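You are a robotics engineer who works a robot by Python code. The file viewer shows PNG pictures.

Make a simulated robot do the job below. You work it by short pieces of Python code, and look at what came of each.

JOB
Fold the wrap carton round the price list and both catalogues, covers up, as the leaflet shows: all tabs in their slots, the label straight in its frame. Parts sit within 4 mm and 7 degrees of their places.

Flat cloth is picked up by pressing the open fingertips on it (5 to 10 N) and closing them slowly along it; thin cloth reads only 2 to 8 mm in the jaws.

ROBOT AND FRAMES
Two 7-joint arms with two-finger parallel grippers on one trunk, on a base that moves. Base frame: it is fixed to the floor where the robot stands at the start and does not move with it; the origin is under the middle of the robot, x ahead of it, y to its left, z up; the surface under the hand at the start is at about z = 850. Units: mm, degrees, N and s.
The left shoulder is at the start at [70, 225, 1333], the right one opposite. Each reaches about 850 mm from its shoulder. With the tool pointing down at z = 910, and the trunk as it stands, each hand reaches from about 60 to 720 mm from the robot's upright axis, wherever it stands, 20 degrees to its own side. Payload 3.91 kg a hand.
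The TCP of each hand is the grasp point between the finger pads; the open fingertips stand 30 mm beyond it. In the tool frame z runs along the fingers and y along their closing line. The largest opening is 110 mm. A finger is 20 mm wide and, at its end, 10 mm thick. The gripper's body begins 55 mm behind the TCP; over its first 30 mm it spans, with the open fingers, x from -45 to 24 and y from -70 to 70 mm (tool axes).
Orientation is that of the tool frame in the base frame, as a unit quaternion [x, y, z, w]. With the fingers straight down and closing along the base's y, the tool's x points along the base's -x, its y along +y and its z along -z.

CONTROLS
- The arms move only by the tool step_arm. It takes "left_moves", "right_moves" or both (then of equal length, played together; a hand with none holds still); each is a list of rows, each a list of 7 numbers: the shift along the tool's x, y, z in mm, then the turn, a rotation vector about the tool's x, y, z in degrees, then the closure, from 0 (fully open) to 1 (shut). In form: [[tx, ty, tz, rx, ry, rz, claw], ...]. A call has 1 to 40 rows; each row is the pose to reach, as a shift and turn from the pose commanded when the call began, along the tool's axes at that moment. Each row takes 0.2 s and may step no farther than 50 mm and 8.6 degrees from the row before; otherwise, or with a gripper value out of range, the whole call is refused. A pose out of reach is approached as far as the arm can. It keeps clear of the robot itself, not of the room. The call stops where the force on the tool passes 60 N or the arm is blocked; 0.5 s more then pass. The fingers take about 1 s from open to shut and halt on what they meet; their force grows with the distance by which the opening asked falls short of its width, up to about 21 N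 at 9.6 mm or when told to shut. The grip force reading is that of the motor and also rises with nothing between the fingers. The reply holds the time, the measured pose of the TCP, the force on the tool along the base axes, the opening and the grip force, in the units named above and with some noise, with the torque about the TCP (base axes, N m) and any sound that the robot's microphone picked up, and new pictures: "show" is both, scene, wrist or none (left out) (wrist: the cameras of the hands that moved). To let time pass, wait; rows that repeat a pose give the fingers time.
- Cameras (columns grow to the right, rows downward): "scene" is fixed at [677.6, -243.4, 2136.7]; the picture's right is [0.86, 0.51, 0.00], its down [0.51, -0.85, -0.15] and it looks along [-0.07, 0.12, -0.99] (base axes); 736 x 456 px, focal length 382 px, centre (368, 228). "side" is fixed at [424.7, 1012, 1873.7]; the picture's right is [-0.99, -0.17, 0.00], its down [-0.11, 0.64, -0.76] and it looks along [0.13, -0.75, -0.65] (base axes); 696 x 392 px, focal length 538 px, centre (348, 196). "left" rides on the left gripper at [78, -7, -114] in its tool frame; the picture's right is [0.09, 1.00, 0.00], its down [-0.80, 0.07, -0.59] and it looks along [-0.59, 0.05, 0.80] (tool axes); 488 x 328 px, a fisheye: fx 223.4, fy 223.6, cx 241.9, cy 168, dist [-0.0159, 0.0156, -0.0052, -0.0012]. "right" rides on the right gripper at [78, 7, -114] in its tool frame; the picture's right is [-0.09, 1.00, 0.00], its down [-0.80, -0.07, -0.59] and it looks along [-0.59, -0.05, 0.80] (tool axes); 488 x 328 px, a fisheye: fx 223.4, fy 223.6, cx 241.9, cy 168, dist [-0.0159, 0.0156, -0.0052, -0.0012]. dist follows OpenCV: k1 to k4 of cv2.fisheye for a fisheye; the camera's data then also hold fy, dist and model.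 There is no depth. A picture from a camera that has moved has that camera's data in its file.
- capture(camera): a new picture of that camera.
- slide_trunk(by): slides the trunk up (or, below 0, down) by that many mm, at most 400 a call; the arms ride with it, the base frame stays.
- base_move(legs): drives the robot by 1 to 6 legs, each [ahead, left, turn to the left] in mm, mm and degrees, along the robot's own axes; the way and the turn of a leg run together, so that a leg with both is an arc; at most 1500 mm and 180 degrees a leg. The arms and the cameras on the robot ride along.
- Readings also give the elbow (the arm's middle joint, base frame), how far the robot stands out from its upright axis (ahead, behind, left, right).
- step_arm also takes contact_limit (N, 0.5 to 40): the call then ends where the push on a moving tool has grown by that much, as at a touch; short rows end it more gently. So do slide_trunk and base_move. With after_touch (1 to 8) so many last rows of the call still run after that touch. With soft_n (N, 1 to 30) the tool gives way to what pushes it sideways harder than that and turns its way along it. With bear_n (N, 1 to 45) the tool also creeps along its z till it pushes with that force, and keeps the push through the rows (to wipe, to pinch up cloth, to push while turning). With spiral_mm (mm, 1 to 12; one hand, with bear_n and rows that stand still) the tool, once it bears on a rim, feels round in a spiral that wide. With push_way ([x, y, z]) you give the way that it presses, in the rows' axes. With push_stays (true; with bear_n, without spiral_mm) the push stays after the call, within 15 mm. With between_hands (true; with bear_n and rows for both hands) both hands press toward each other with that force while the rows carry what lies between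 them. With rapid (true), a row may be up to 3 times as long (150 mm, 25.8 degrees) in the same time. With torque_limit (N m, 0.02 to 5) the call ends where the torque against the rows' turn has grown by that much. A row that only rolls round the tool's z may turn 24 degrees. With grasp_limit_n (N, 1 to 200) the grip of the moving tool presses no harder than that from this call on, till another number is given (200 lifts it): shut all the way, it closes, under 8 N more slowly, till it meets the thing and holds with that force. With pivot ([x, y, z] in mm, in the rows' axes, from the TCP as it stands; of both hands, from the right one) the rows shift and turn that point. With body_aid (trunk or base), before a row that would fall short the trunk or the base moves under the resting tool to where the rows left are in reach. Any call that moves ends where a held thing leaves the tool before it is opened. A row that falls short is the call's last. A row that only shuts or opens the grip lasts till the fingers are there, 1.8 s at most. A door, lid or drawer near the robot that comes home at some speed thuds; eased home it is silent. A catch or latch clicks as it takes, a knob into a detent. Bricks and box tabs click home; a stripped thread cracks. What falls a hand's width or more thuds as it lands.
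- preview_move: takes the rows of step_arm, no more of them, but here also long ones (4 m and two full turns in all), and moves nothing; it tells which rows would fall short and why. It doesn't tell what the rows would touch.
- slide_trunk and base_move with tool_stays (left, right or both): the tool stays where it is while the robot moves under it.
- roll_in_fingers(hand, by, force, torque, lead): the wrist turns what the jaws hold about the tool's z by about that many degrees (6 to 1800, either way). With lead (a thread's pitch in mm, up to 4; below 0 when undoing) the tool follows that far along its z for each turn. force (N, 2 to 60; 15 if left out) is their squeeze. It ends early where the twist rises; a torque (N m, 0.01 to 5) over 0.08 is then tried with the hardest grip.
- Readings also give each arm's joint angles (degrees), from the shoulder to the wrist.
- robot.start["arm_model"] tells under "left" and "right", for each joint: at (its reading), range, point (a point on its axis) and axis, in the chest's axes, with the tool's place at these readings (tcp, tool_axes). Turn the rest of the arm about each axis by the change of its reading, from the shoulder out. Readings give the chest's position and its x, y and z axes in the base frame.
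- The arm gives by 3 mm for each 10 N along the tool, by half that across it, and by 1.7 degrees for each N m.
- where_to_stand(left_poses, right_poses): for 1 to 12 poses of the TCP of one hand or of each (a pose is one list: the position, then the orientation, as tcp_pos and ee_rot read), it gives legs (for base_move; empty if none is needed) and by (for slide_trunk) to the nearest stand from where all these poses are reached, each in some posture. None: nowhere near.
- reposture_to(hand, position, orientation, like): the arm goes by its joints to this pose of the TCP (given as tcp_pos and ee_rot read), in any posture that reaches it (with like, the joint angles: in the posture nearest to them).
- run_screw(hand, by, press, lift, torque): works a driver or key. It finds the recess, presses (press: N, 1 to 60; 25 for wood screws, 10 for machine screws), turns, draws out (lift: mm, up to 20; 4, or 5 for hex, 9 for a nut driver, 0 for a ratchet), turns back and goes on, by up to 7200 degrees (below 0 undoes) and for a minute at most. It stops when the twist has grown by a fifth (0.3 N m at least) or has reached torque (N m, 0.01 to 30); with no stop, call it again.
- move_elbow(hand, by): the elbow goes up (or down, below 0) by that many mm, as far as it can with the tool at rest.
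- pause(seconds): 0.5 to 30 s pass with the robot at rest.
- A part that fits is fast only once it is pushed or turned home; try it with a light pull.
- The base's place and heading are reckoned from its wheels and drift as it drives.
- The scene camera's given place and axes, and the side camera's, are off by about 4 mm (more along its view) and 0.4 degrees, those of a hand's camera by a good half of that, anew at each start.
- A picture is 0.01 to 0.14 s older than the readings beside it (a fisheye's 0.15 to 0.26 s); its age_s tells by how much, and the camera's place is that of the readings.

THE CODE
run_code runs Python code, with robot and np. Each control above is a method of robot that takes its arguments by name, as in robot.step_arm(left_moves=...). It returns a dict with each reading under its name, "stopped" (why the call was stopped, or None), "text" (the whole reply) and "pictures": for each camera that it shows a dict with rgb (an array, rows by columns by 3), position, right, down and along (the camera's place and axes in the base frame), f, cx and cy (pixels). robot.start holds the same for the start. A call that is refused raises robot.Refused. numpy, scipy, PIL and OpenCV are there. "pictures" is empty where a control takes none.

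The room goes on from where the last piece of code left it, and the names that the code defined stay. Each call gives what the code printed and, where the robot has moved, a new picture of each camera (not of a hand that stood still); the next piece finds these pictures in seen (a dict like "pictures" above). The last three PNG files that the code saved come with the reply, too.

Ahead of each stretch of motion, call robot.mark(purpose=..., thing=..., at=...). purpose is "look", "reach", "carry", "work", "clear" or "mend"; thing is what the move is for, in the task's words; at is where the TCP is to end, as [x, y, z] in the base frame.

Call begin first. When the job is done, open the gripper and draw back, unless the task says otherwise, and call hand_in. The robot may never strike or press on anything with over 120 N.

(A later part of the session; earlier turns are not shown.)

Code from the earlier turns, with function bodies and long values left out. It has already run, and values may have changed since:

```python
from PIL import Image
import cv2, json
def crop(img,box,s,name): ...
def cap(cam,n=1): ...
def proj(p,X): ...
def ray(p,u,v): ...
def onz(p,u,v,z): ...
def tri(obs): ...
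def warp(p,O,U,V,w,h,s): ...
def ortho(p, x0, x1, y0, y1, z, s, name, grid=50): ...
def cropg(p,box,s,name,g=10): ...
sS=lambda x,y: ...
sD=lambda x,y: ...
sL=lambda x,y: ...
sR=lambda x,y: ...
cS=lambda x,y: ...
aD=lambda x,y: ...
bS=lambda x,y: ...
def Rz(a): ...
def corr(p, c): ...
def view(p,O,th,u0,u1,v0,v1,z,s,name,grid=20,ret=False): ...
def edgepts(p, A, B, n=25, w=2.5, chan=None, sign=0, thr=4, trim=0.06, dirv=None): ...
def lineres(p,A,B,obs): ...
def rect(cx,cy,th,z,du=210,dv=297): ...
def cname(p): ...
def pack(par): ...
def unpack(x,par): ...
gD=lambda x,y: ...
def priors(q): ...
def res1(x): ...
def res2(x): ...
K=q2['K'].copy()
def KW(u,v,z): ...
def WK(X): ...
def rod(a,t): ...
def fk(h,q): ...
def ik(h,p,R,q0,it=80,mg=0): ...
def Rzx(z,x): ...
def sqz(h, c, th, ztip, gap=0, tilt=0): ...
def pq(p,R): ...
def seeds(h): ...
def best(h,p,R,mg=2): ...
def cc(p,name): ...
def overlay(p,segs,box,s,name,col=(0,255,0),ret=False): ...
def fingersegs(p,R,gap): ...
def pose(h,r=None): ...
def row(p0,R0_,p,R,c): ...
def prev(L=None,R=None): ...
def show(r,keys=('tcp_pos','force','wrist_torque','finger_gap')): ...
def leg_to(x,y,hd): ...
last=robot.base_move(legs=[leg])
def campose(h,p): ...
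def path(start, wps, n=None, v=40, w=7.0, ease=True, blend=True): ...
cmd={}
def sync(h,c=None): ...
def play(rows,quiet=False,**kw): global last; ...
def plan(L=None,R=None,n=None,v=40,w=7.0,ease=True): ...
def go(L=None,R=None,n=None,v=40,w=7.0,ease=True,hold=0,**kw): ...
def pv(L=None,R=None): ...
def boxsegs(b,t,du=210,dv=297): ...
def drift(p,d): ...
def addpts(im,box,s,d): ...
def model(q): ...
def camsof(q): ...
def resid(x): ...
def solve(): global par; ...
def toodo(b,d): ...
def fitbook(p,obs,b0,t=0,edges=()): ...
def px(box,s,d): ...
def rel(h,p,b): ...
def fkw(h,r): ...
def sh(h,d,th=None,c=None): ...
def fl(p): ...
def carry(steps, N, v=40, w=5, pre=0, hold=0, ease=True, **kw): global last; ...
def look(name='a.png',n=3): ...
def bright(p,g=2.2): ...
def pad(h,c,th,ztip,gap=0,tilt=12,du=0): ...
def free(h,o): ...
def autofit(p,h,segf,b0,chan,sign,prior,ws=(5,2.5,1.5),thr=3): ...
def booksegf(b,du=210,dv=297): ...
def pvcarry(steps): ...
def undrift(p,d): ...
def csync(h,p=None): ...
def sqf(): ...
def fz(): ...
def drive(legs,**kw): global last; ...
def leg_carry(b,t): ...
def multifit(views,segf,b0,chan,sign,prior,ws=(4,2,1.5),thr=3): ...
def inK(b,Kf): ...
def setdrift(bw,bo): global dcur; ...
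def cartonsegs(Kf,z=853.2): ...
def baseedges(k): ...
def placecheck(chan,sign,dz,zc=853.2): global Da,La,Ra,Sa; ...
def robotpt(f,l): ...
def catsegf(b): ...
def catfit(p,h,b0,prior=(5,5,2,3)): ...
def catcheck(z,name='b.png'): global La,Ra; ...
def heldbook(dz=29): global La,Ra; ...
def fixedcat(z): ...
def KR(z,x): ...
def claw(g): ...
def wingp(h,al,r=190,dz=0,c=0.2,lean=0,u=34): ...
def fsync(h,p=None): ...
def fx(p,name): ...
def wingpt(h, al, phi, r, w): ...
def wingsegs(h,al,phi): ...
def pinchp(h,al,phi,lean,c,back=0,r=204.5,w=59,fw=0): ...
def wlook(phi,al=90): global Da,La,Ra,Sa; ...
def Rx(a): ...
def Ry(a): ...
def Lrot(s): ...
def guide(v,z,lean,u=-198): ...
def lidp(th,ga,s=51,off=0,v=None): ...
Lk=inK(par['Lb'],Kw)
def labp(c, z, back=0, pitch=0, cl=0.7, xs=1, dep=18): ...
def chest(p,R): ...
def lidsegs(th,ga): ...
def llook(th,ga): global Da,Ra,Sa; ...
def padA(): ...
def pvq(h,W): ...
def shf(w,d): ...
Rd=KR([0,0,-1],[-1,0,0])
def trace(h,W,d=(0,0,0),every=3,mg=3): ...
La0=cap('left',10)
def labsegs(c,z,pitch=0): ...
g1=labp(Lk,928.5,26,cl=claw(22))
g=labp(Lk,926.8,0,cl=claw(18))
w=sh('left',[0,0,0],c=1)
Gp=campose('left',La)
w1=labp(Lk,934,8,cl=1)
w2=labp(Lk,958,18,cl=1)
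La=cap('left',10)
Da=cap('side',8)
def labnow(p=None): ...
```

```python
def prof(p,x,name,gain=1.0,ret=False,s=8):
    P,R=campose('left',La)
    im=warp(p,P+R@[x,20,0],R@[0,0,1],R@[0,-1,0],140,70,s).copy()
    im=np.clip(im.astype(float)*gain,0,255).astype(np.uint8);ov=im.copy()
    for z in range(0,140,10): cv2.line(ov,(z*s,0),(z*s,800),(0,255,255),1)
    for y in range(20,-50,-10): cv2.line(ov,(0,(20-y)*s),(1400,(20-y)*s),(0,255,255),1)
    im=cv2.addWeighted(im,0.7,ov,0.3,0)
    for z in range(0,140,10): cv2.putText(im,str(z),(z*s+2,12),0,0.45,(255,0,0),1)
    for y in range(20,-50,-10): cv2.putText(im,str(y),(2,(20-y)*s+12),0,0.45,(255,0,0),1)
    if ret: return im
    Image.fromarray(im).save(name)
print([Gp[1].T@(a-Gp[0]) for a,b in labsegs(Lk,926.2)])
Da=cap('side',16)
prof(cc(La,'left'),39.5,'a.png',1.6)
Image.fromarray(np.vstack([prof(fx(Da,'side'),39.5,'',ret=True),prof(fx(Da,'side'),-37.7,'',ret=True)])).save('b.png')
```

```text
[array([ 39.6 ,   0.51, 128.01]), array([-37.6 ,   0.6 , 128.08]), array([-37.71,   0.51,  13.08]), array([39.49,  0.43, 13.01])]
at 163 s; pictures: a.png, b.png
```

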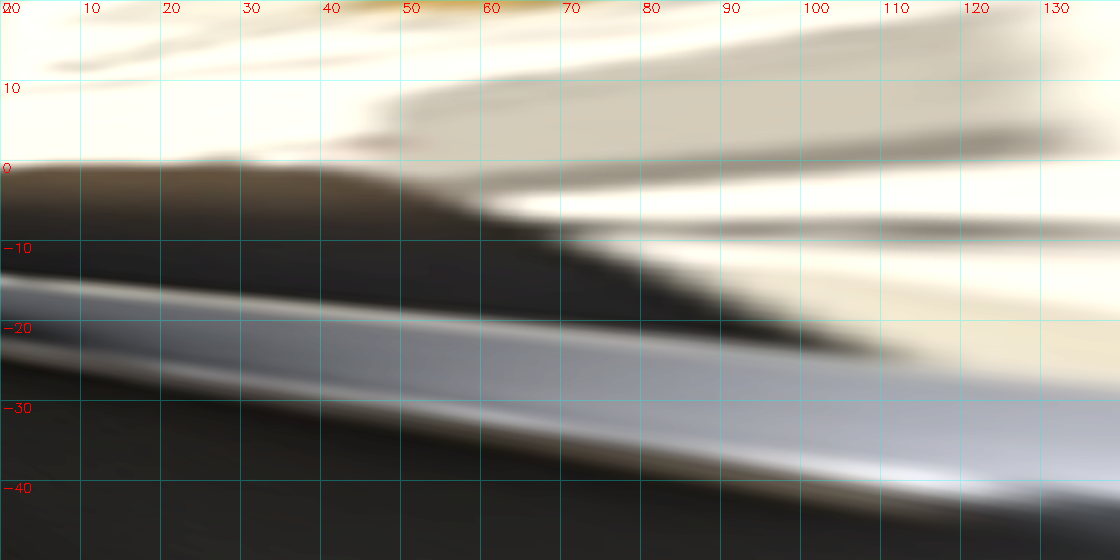

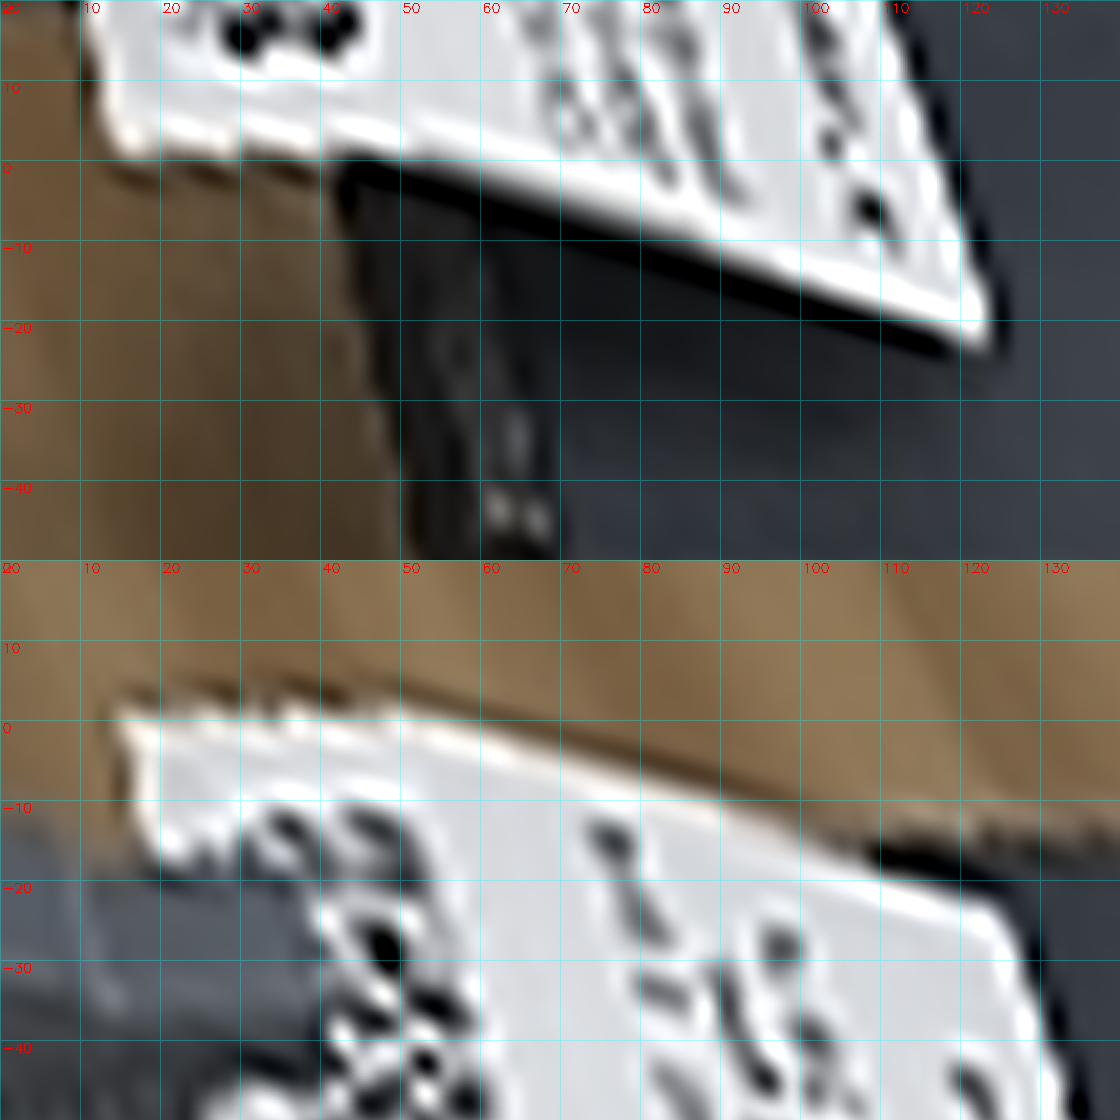

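```python
def lh(u,v,z,yaw=0,pitch=0,cl=1): return (KW(u,v,z),Rz(K[2]+yaw)@Ry(pitch)@Rzx([1,0,0],[0,1,0]),cl)
W=[lh(-210,340,972,7),lh(-188,70,972,0.5),lh(-178,8,965,-0.1),lh(-176.5,-1.7,957,-0.1)]
rows=plan(W,None,v=28)
if pv(rows['left']):
    robot.mark(purpose='carry',thing='label',at=list(map(float,W[-1][0])))
    play(rows)
    La=cap('left',10);Da=cap('side',12);Ra=cap('right',10)
    print('cam K',WK(campose('left',La)[0]))
    Image.fromarray(np.vstack([prof(fx(Da,'side'),39.5,'',ret=True),prof(cc(La,'left'),39.5,'',ret=True)])).save('b.png')
    view(cc(Ra,'right'),K[:2],K[2],-200,-20,-90,90,933,6,'a.png',grid=10)
```

```text
every row is in reach
left meas-cmd K [-0.62  0.54 -0.5 ] rot [-0.27 -0.1   0.06]
t 167.9 stopped: None | base [18.1, -242.5, -17.4] chest [22.1, -245.8, 1332.6]
left K [-177.12   -1.16  956.5 ] F [0.38 0.12 0.1 ] T [-0.02, 0.01, 0.01] gap 0.2 gf 20.5 q [-16.6, 8.7, -59.5, 95.7, 61.0, 14.0, -85.9]
right K [ -82.68   -1.11 1028.9 ] F [0.01 0.32 1.  ] T [-0.01, -0.03, -0.02] gap 34.8 gf 0.1 q [98.7, 6.8, -109.2, 82.1, -72.9, 11.5, 165.2]
{"left joints allow a turn about the tool's z of": [90.0, -150.0]}
cam K [-178.55   -1.36  957.09]
at 168 s; pictures: scene, left, side, b.png, a.png
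```

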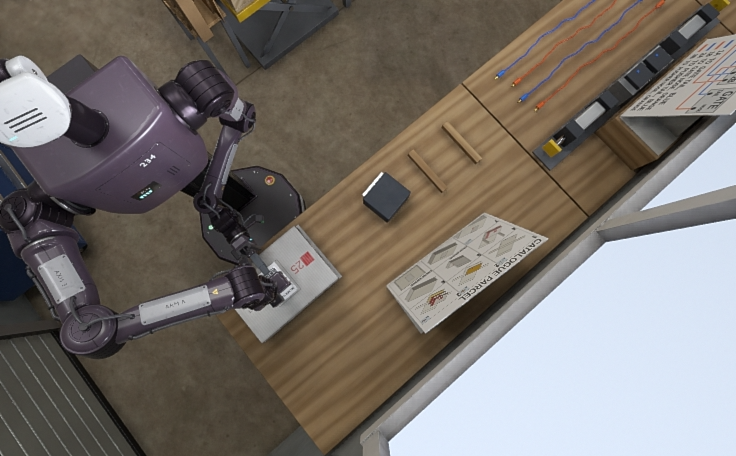

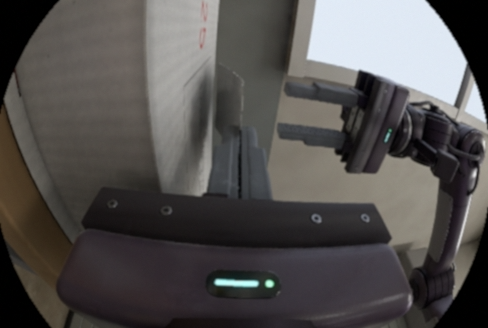

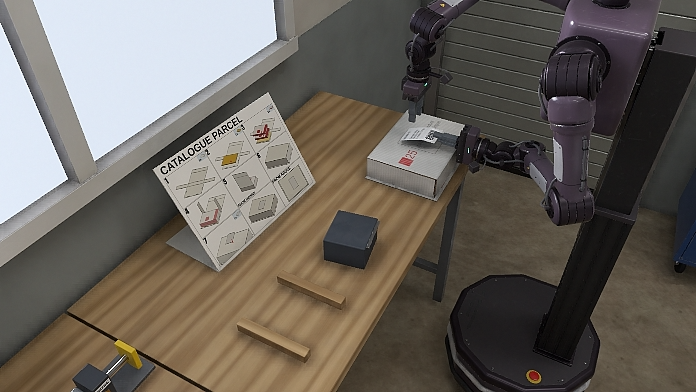

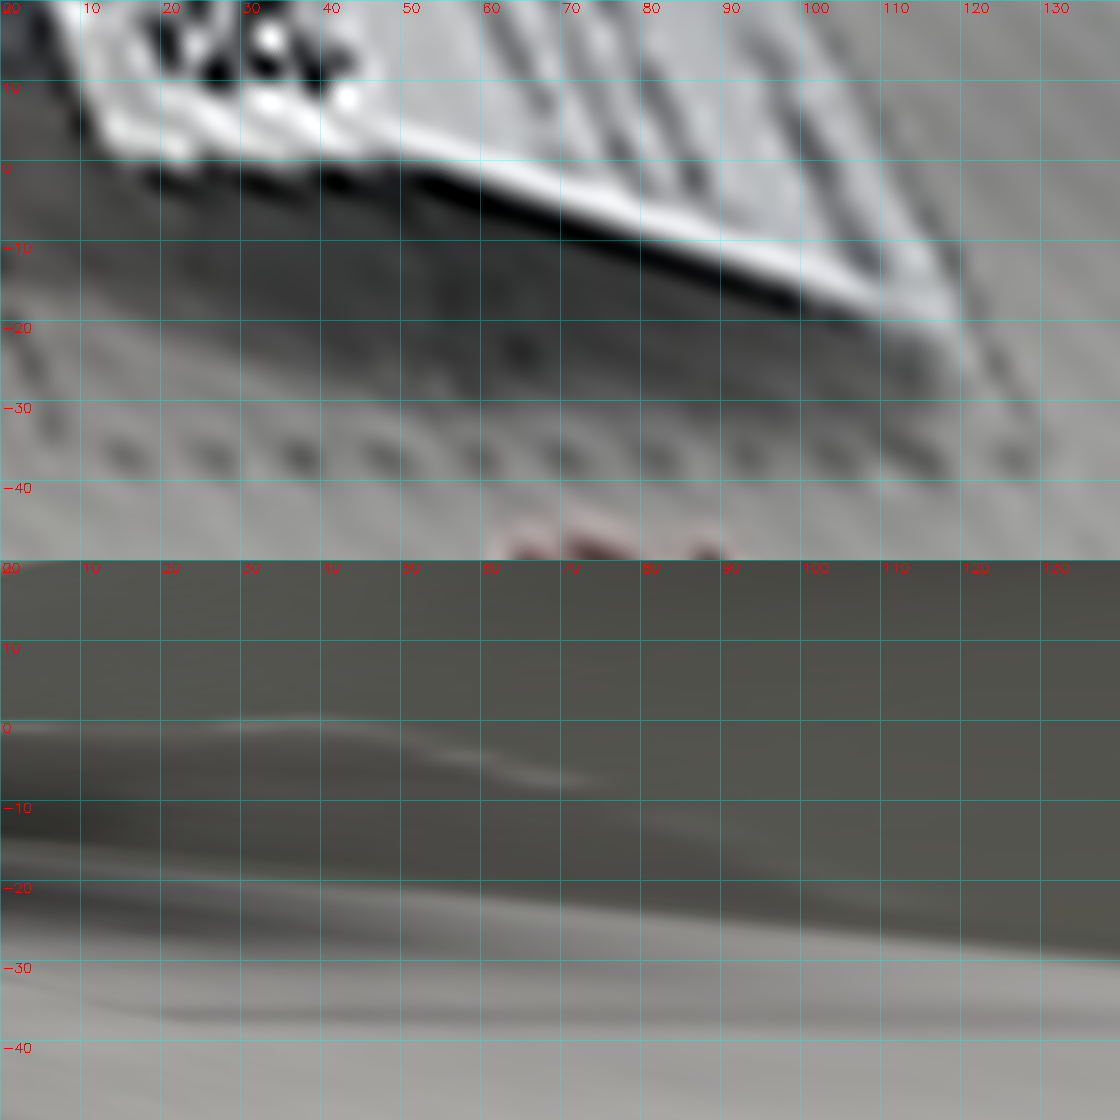

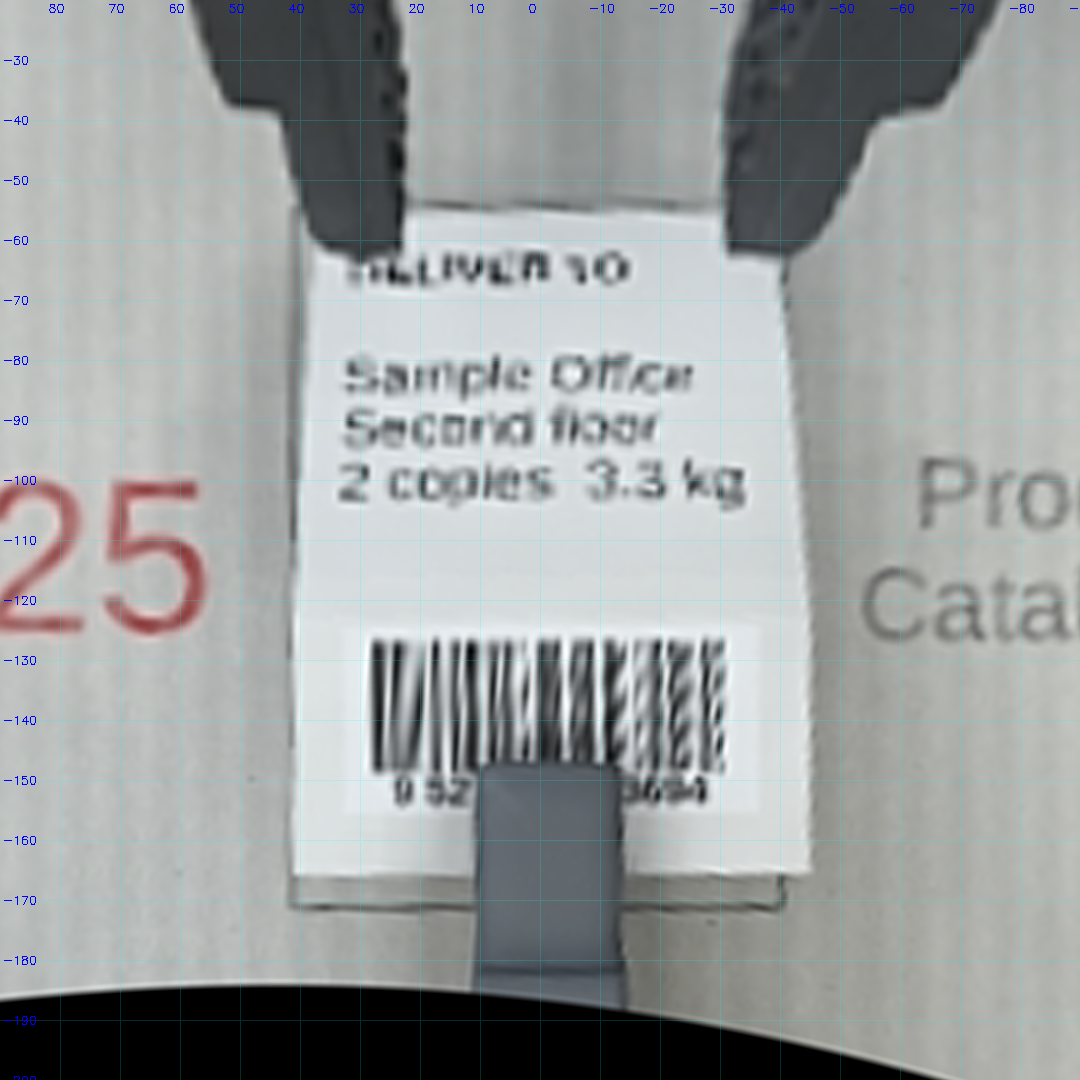

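```python
wl=sh('left',[1.4,1.1,-13]);wl0=sh('left',[1.4,1.1,-5])
wr=(KW(-70,-0.5,985),Rd,cmd['right'][2])
rows=plan([wl0,wl],[wr],n=7)
if pv(rows['left'],rows['right']):
    robot.mark(purpose='carry',thing='label',at=list(map(float,wl[0])))
    play(rows)
    La=cap('left',10);Da=cap('side',12);Ra=cap('right',10)
    print('cam K',WK(campose('left',La)[0]),WK(campose('right',Ra)[0]),WK(cc(Ra,'right')['position']))
    Image.fromarray(np.vstack([prof(fx(Da,'side'),39.5,'',ret=True),prof(cc(La,'left'),39.5,'',ret=True)])).save('b.png')
    view(cc(Ra,'right'),K[:2],K[2],-200,-20,-90,90,922.9,6,'a.png',grid=10)
```

```text
every row is in reach
left meas-cmd K [-2.48  1.6  -1.5 ] rot [-0.27 -0.1   0.06]
right meas-cmd K [ 1.79 -1.66 -0.1 ] rot [0.27 0.5  0.14]
t 170.4 stopped: None | base [18.1, -242.5, -17.4] chest [22.2, -245.8, 1332.6]
left K [-177.58    1.    942.5 ] F [ 0.02 -0.41  0.5 ] T [-0.01, 0.0, 0.01] gap 0.2 gf 21.6 q [-16.4, 8.1, -58.8, 92.9, 60.7, 15.1, -83.9]
right K [-68.21  -2.16 984.9 ] F [ 0.48  0.46 -0.6 ] T [-0.01, -0.01, 0.02] gap 34.8 gf 0.0 q [93.7, 4.2, -112.2, 75.0, -69.5, 9.6, 161.4]
{"left joints allow a turn about the tool's z of": [100.0, -140.0], "right joints allow a turn about the tool's z of": [20.0, -360.0]}
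cam K [-176.56   -0.42  942.83] [-66.8    0.24 985.87] [-142.07    7.97 1100.14]
at 170 s; pictures: scene, right, left, side, b.png, a.png
```

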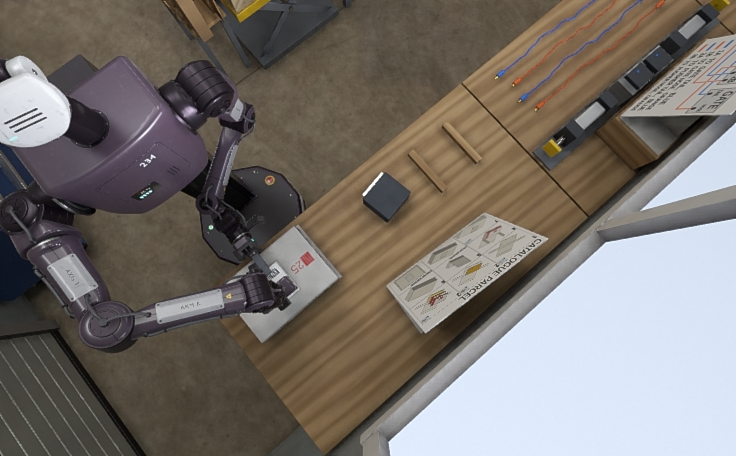

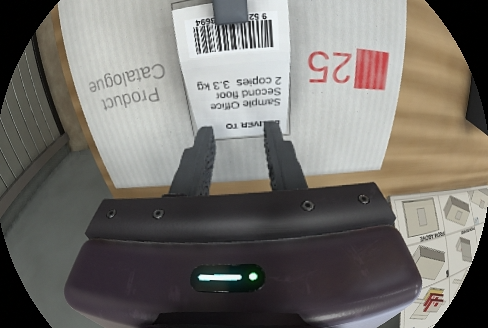

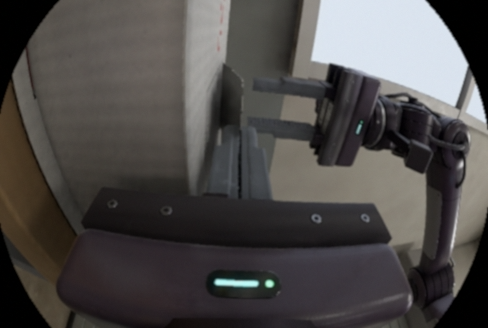

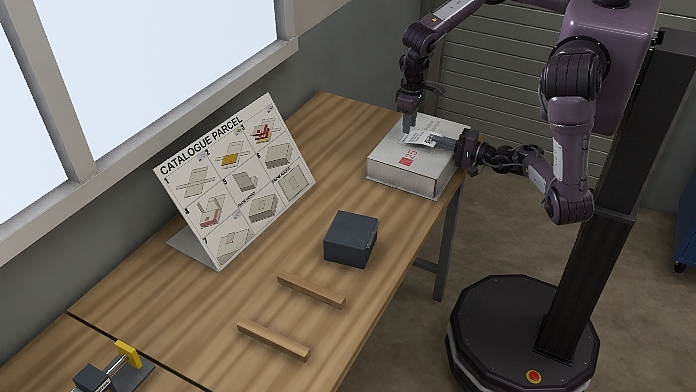

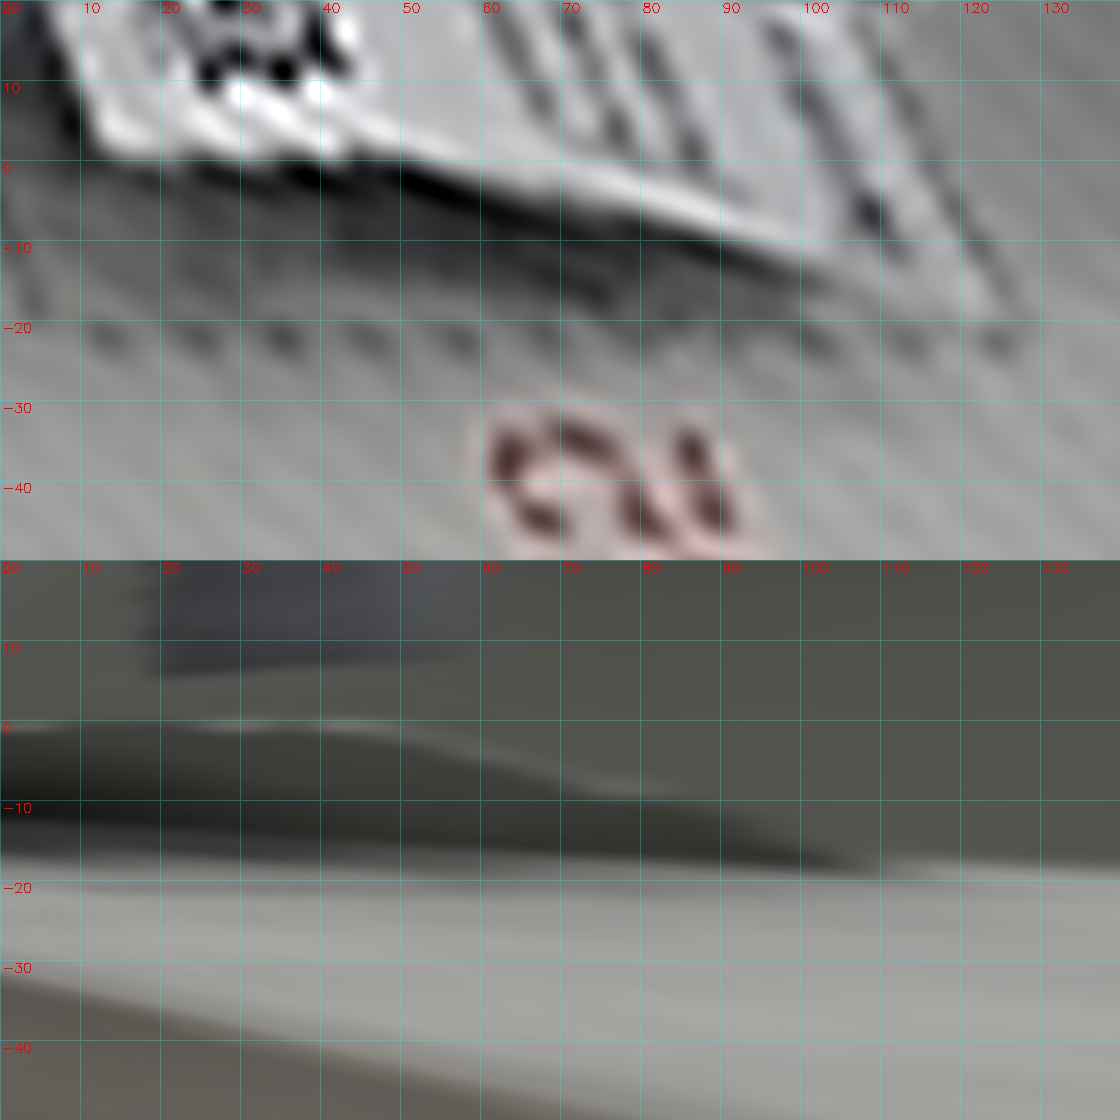

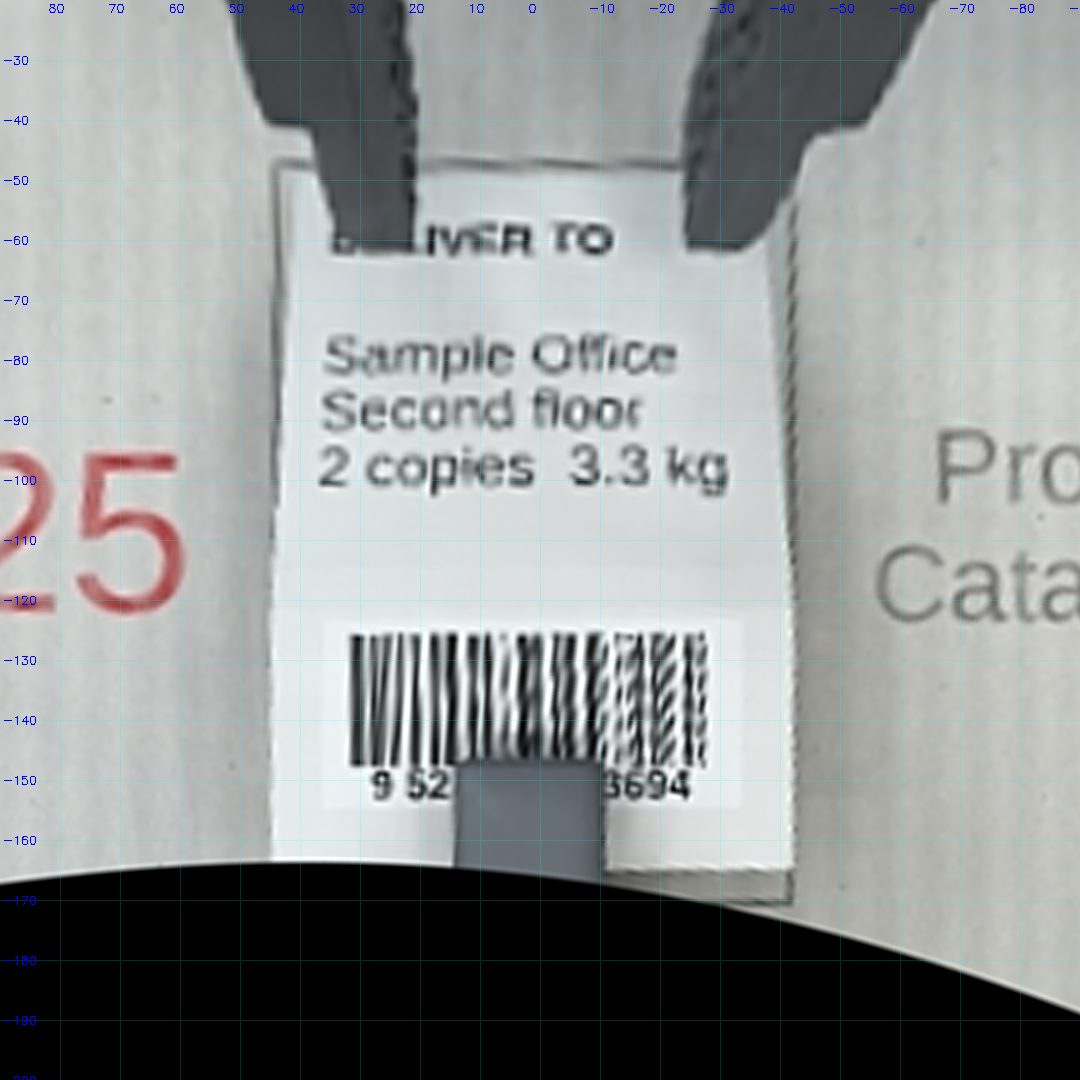

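```python
Ra=cap('right',30)
def ortho(p,u0,u1,v0,v1,z,s,O=None,th=None):
    O=K[:2] if O is None else O;R=Rz(K[2] if th is None else th)
    return warp(p,np.array([O[0],O[1],z])+R@[u1,v1,0],R@[0,-1,0],R@[-1,0,0],v1-v0,u1-u0,s).astype(float)
im=ortho(cc(Ra,'right'),-110,-35,-55,55,923.0,10)
g=im.mean(2)
print('u prof',[(round(-35-i/10,1),round(g[i,690:770].mean()),round((im[i,690:770,2]-im[i,690:770,0]).mean(),1)) for i in range(80,240,5)])
print('text',[(round(-35-i/10,1),round(g[i,370:660].mean())) for i in range(190,320,5)])
Image.fromarray(np.clip((im-150)*3.5,0,255).astype(np.uint8)).save('a.png')
Lc=KW(Lk[0],Lk[1],0)
im0=ortho(cc(La0,'left'),-65,65,-45,10,926.0,8,Lc,K[2]+Lk[2]);g0=im0.mean(2)
Image.fromarray(im0.astype(np.uint8)).save('b.png')
print('disp',[(round(65-i/8,1),round(g0[i,120:170].mean())) for i in range(30,200,4)])
print('near',[(round(65-i/8,1),round(g0[i,300:360].mean())) for i in range(950,1020,4)])
```

```text
u prof [(-43.0, 154, np.float64(3.1)), (-43.5, 154, np.float64(3.3)), (-44.0, 154, np.float64(3.2)), (-44.5, 156, np.float64(3.2)), (-45.0, 160, np.float64(3.0)), (-45.5, 160, np.float64(2.9)), (-46.0, 151, np.float64(2.6)), (-46.5, 136, np.float64(2.6)), (-47.0, 118, np.float64(2.5)), (-47.5, 110, np.float64(2.4)), (-48.0, 122, np.float64(2.8)), (-48.5, 146, np.float64(3.6)), (-49.0, 165, np.float64(4.6)), (-49.5, 174, np.float64(6.0)), (-50.0, 180, np.float64(7.5)), (-50.5, 183, np.float64(8.7)), (-51.0, 184, np.float64(9.6)), (-51.5, 185, np.float64(10.1)), (-52.0, 184, np.float64(10.3)), (-52.5, 184, np.float64(10.4)), (-53.0, 185, np.float64(10.3)), (-53.5, 185, np.float64(10.2)), (-54.0, 186, np.float64(10.1)), (-54.5, 186, np.float64(10.2)), (-55.0, 186, np.float64(10.2)), (-55.5, 186, np.float64(10.4)), (-56.0, 185, np.float64(10.3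)), (-56.5, 184, np.float64(10.2)), (-57.0, 185, np.float64(10.1)), (-57.5, 186, np.float64(9.8)), (-58.0, 187, np.float64(9.5)), (-58.5, 188, np.float64(9.5))]
text [(-54.0, 206), (-54.5, 206), (-55.0, 207), (-55.5, 209), (-56.0, 215), (-56.5, 214), (-57.0, 192), (-57.5, 161), (-58.0, 136), (-58.5, 129), (-59.0, 139), (-59.5, 150), (-60.0, 147), (-60.5, 142), (-61.0, 140), (-61.5, 143), (-62.0, 160), (-62.5, 186), (-63.0, 206), (-63.5, 214), (-64.0, 213), (-64.5, 210), (-65.0, 210), (-65.5, 209), (-66.0, 209), (-66.5, 209)]
disp [(61.2, 85), (60.8, 98), (60.2, 114), (59.8, 131), (59.2, 153), (58.8, 177), (58.2, 194), (57.8, 211), (57.2, 227), (56.8, 234), (56.2, 237), (55.8, 242), (55.2, 243), (54.8, 241), (54.2, 241), (53.8, 241), (53.2, 241), (52.8, 241), (52.2, 242), (51.8, 242), (51.2, 239), (50.8, 236), (50.2, 232), (49.8, 223), (49.2, 211), (48.8, 200), (48.2, 187), (47.8, 179), (47.2, 174), (46.8, 171), (46.2, 172), (45.8, 175), (45.2, 182), (44.8, 188), (44.2, 195), (43.8, 205), (43.2, 214), (42.8, 222), (42.2, 230), (41.8, 236), (41.2, 238), (40.8, 240), (40.2, 241)]
near [(-53.8, 222), (-54.2, 222), (-54.8, 223), (-55.2, 223), (-55.8, 220), (-56.2, 212), (-56.8, 196), (-57.2, 169), (-57.8, 137), (-58.2, 102), (-58.8, 74), (-59.2, 59), (-59.8, 55), (-60.2, 56), (-60.8, 57), (-61.2, 59), (-61.8, 59), (-62.2, 60)]
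at 170 s; pictures: a.png, b.png
```

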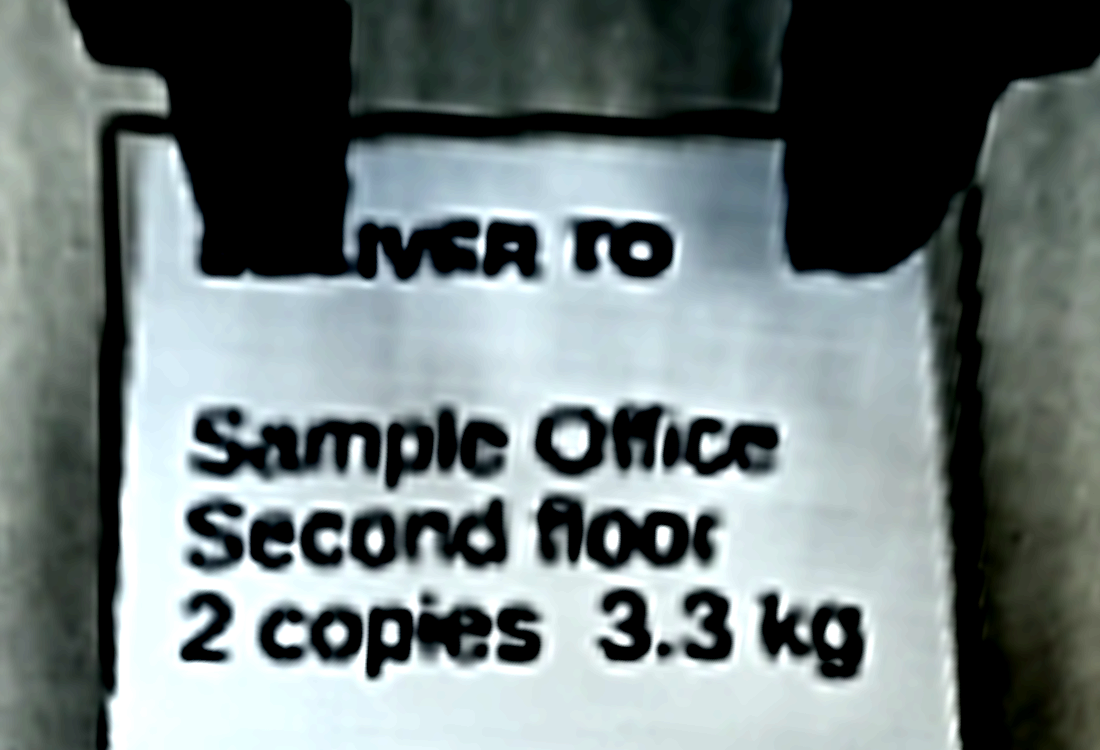

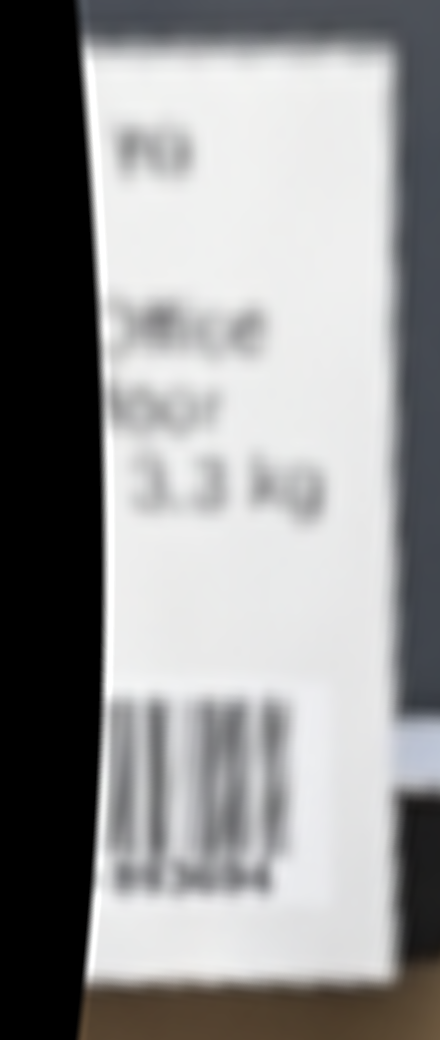

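```python
wl=sh('left',[-1.0,-0.9,0]);wr=sh('right',[-1,0,-22])
robot.mark(purpose='work',thing='label (press its far end on)',at=list(map(float,sh('right',[-1,0,-33])[0])))
go([wl],[wr],n=3)
go(R=[sh('right',[-1.5,0,-20])],v=2.5,ease=False,contact_limit=10)
La=cap('left',10);Da=cap('side',12);Ra=cap('right',20)
print('cam K',WK(campose('left',La)[0]),WK(campose('right',Ra)[0]),WK(cc(Ra,'right')['position']))
Image.fromarray(np.vstack([prof(fx(Da,'side'),39.5,'',ret=True),prof(cc(La,'left'),39.5,'',ret=True)])).save('b.png')
view(cc(Ra,'right'),K[:2],K[2],-200,-20,-90,90,922.9,6,'a.png',grid=10)
im=ortho(cc(Ra,'right'),-110,-35,-55,55,923.0,10);Image.fromarray(np.clip((im-110)*2.3,0,255).astype(np.uint8)).save('c.png')
```

```text
left meas-cmd K [-1.42  0.95 -0.6 ] rot [-0.27 -0.1   0.06]
right meas-cmd K [ 1.24 -1.41 -0.7 ] rot [0.27 0.5  0.14]
t 171.4 stopped: None | base [18.1, -242.5, -17.4] chest [22.2, -245.9, 1332.6]
left K [-177.52   -0.55  943.4 ] F [ 0.03 -0.1   0.7 ] T [-0.01, -0.01, -0.04] gap 0.2 gf 20.8 q [-16.4, 8.0, -58.8, 92.8, 60.8, 15.2, -83.9]
right K [-69.76  -1.91 962.3 ] F [ 1.14 -1.64  0.3 ] T [0.03, 0.01, -0.01] gap 34.8 gf 0.1 q [91.2, 3.5, -113.2, 73.4, -67.9, 8.1, 160.8]
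{"left joints allow a turn about the tool's z of": [90.0, -140.0], "right joints allow a turn about the tool's z of": [20.0, -350.0]}
right meas-cmd K [ 3.15 -0.34 10.7 ] rot [0.03 0.58 0.14]
t 173.4 stopped: stopped in row 8 (right hand): the force on the tool changed by as much as was asked; the commanded pose now lies on the row's line, as far along as the tool got | base [18.1, -242.5, -17.4] chest [22.5, -245.9, 1332.5]
left K [-176.25   -0.26  942.9 ] F [-0.19 -0.06 -1.  ] T [0.03, 0.0, 0.02] gap 0.2 gf 21.3 q [-16.4, 8.0, -58.8, 92.8, 60.7, 15.1, -83.9]
right K [-69.35  -0.84 953.7 ] F [0.35 0.21 1.1 ] T [-0.01, 0.02, 0.01] gap 34.8 gf 0.1 q [91.0, 2.7, -114.9, 72.9, -66.4, 8.4, 161.4]
{"right joints allow a turn about the tool's z of": [20.0, -350.0], 'stopped in row 8 (right hand)': "the force on the tool changed by as much as was asked; the commanded pose now lies on the row's line, as far along as the tool got"}
cam K [-177.13   -0.68  943.39] [-68.81   1.48 954.87] [-144.35    9.56 1068.94]
at 173 s; pictures: scene, right, side, b.png, a.png, c.png
```

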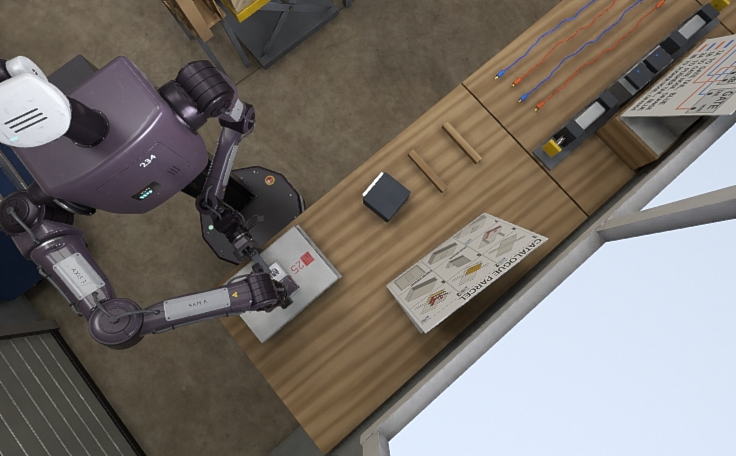

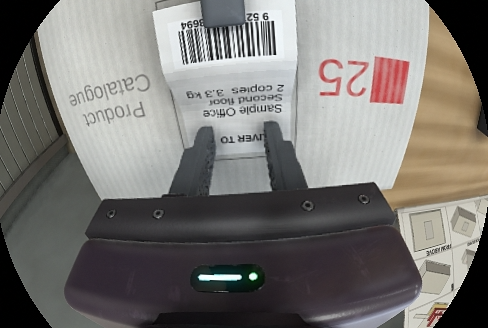

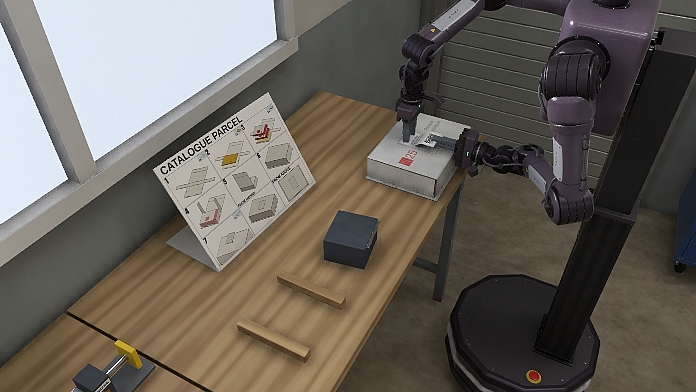

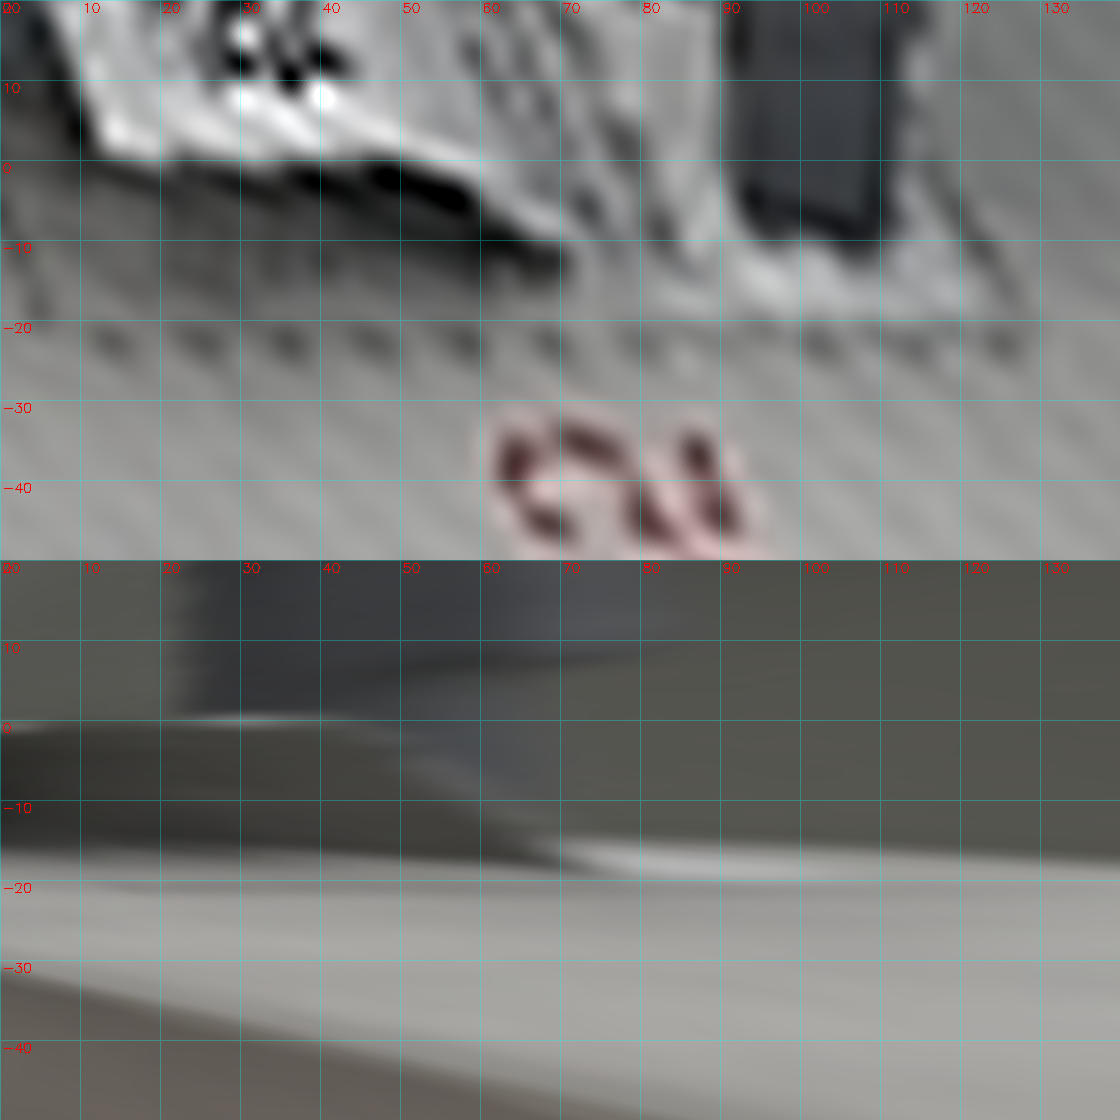

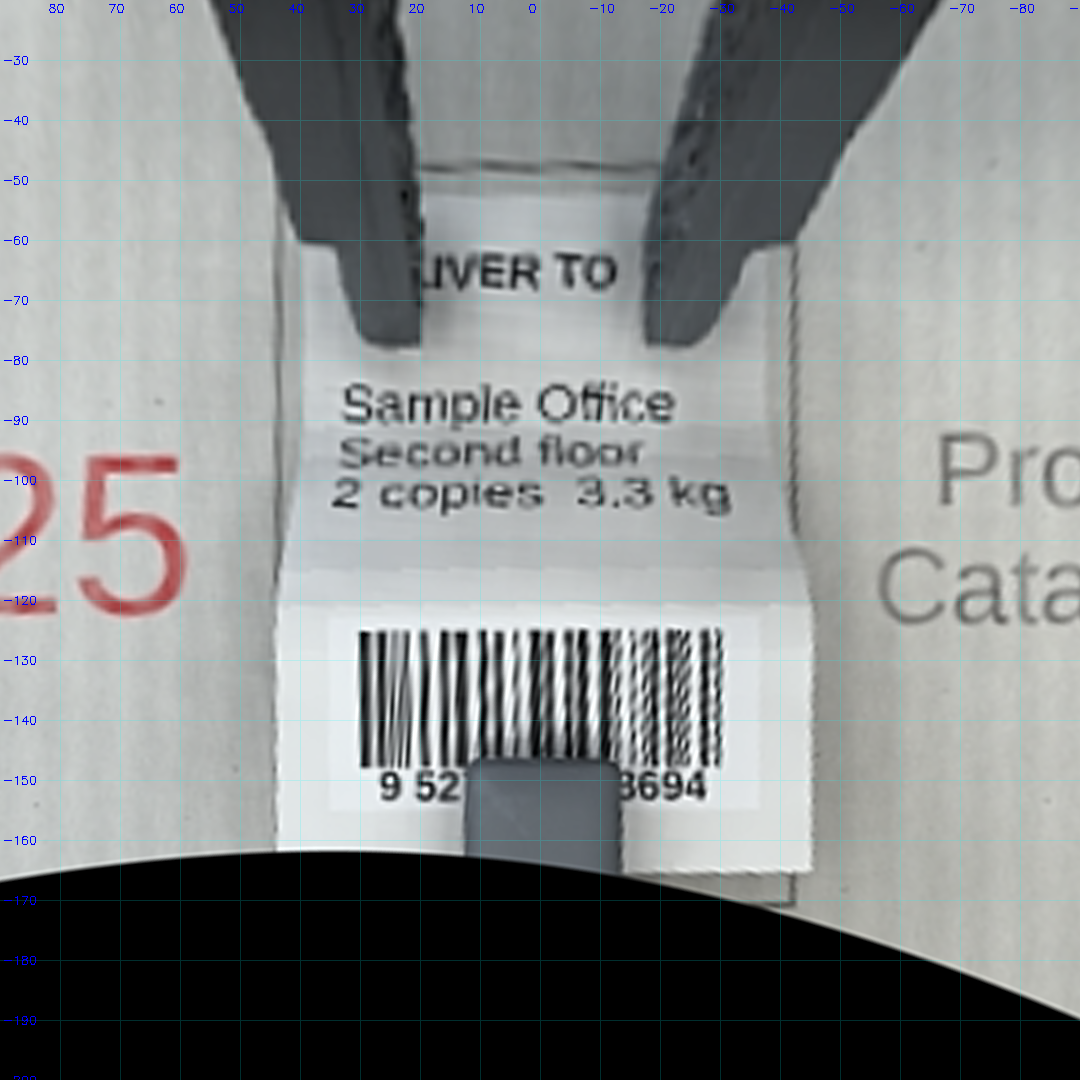

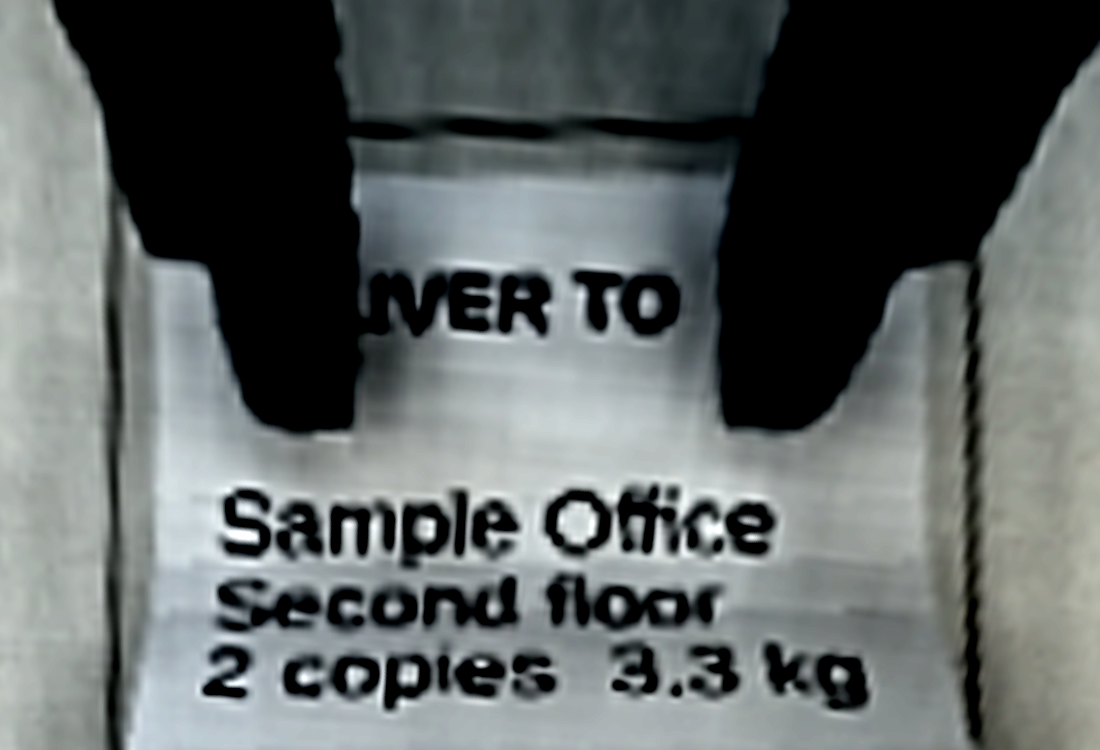

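```python
w=sh('right',[0,0,0])
robot.mark(purpose='work',thing='label (hold its far end down)',at=list(map(float,w[0])))
play({'right':[w]*3},bear_n=8,push_stays=True)
wo=sh('left',[0,0,0],c=claw(7));w1=sh('left',[-30,0,2],c=claw(9));w2=sh('left',[-70,15,12],c=claw(12))
robot.mark(purpose='clear',thing='label',at=list(map(float,w2[0])))
play({'left':[wo]},quiet=True);print(last['left_finger_gap'],last['left_force'],last['right_force'],last['stopped'])
if last['left_finger_gap']>4:
    go(L=[w1,w2],v=15)
La=cap('left',10);Da=cap('side',12);Ra=cap('right',20)
view(cc(Ra,'right'),K[:2],K[2],-200,-20,-90,90,922.9,6,'a.png',grid=10)
overlay(cc(La,'left'),[],(150,0,350,200),5,'b.png')
overlay(fx(Da,'side'),[],(350,90,510,210),8,'c.png')
```

```text
right meas-cmd K [-0.22  0.04 -0.3 ] rot [ 0.07 -0.45 -0.23]
t 174.2 stopped: None | base [18.1, -242.5, -17.4] chest [20.6, -244.6, 1332.9]
left K [-176.76   -0.32  942.8 ] F [ 1.47 -0.69 -1.3 ] T [0.08, 0.04, -0.03] gap 0.2 gf 21.1 q [-16.3, 7.9, -58.7, 92.4, 60.7, 15.1, -83.8]
right K [-69.58  -0.81 953.4 ] F [-1.1  -1.18  8.8 ] T [-0.09, -0.05, 0.0] gap 34.9 gf 0.3 q [90.9, 2.6, -114.9, 72.7, -66.3, 8.2, 161.3]
{'left_mean force': [1.5, -0.22, -0.89], 'right_mean force': [-0.68, -0.25, 6.81], 'right_still pressing with': 8, "right joints allow a turn about the tool's z of": [20.0, -350.0]}
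6.5 [0.0, -1.5, 0.7] [0.0, 0.3, 8.1] None
left meas-cmd K [-1.69  2.11 -1.1 ] rot [-0.2   0.14 -0.05]
t 176.8 stopped: None | base [18.1, -242.5, -17.4] chest [19.9, -244.9, 1332.7]
left K [-247.79   15.61  954.9 ] F [-0.6  -0.08  0.5 ] T [0.0, 0.06, 0.03] gap 11.7 gf 0.1 q [-24.8, 13.5, -63.0, 100.5, 65.4, 20.0, -85.5]
right K [-69.6   -0.71 953.4 ] F [-0.29 -0.41  7.5 ] T [-0.1, -0.07, -0.03] gap 34.9 gf 0.5 q [90.8, 2.6, -115.0, 72.5, -66.3, 8.3, 161.2]
{'right_still pressing with': 8, "left joints allow a turn about the tool's z of": [90.0, -240.0]}
at 177 s; pictures: scene, left, side, a.png, b.png, c.png
```

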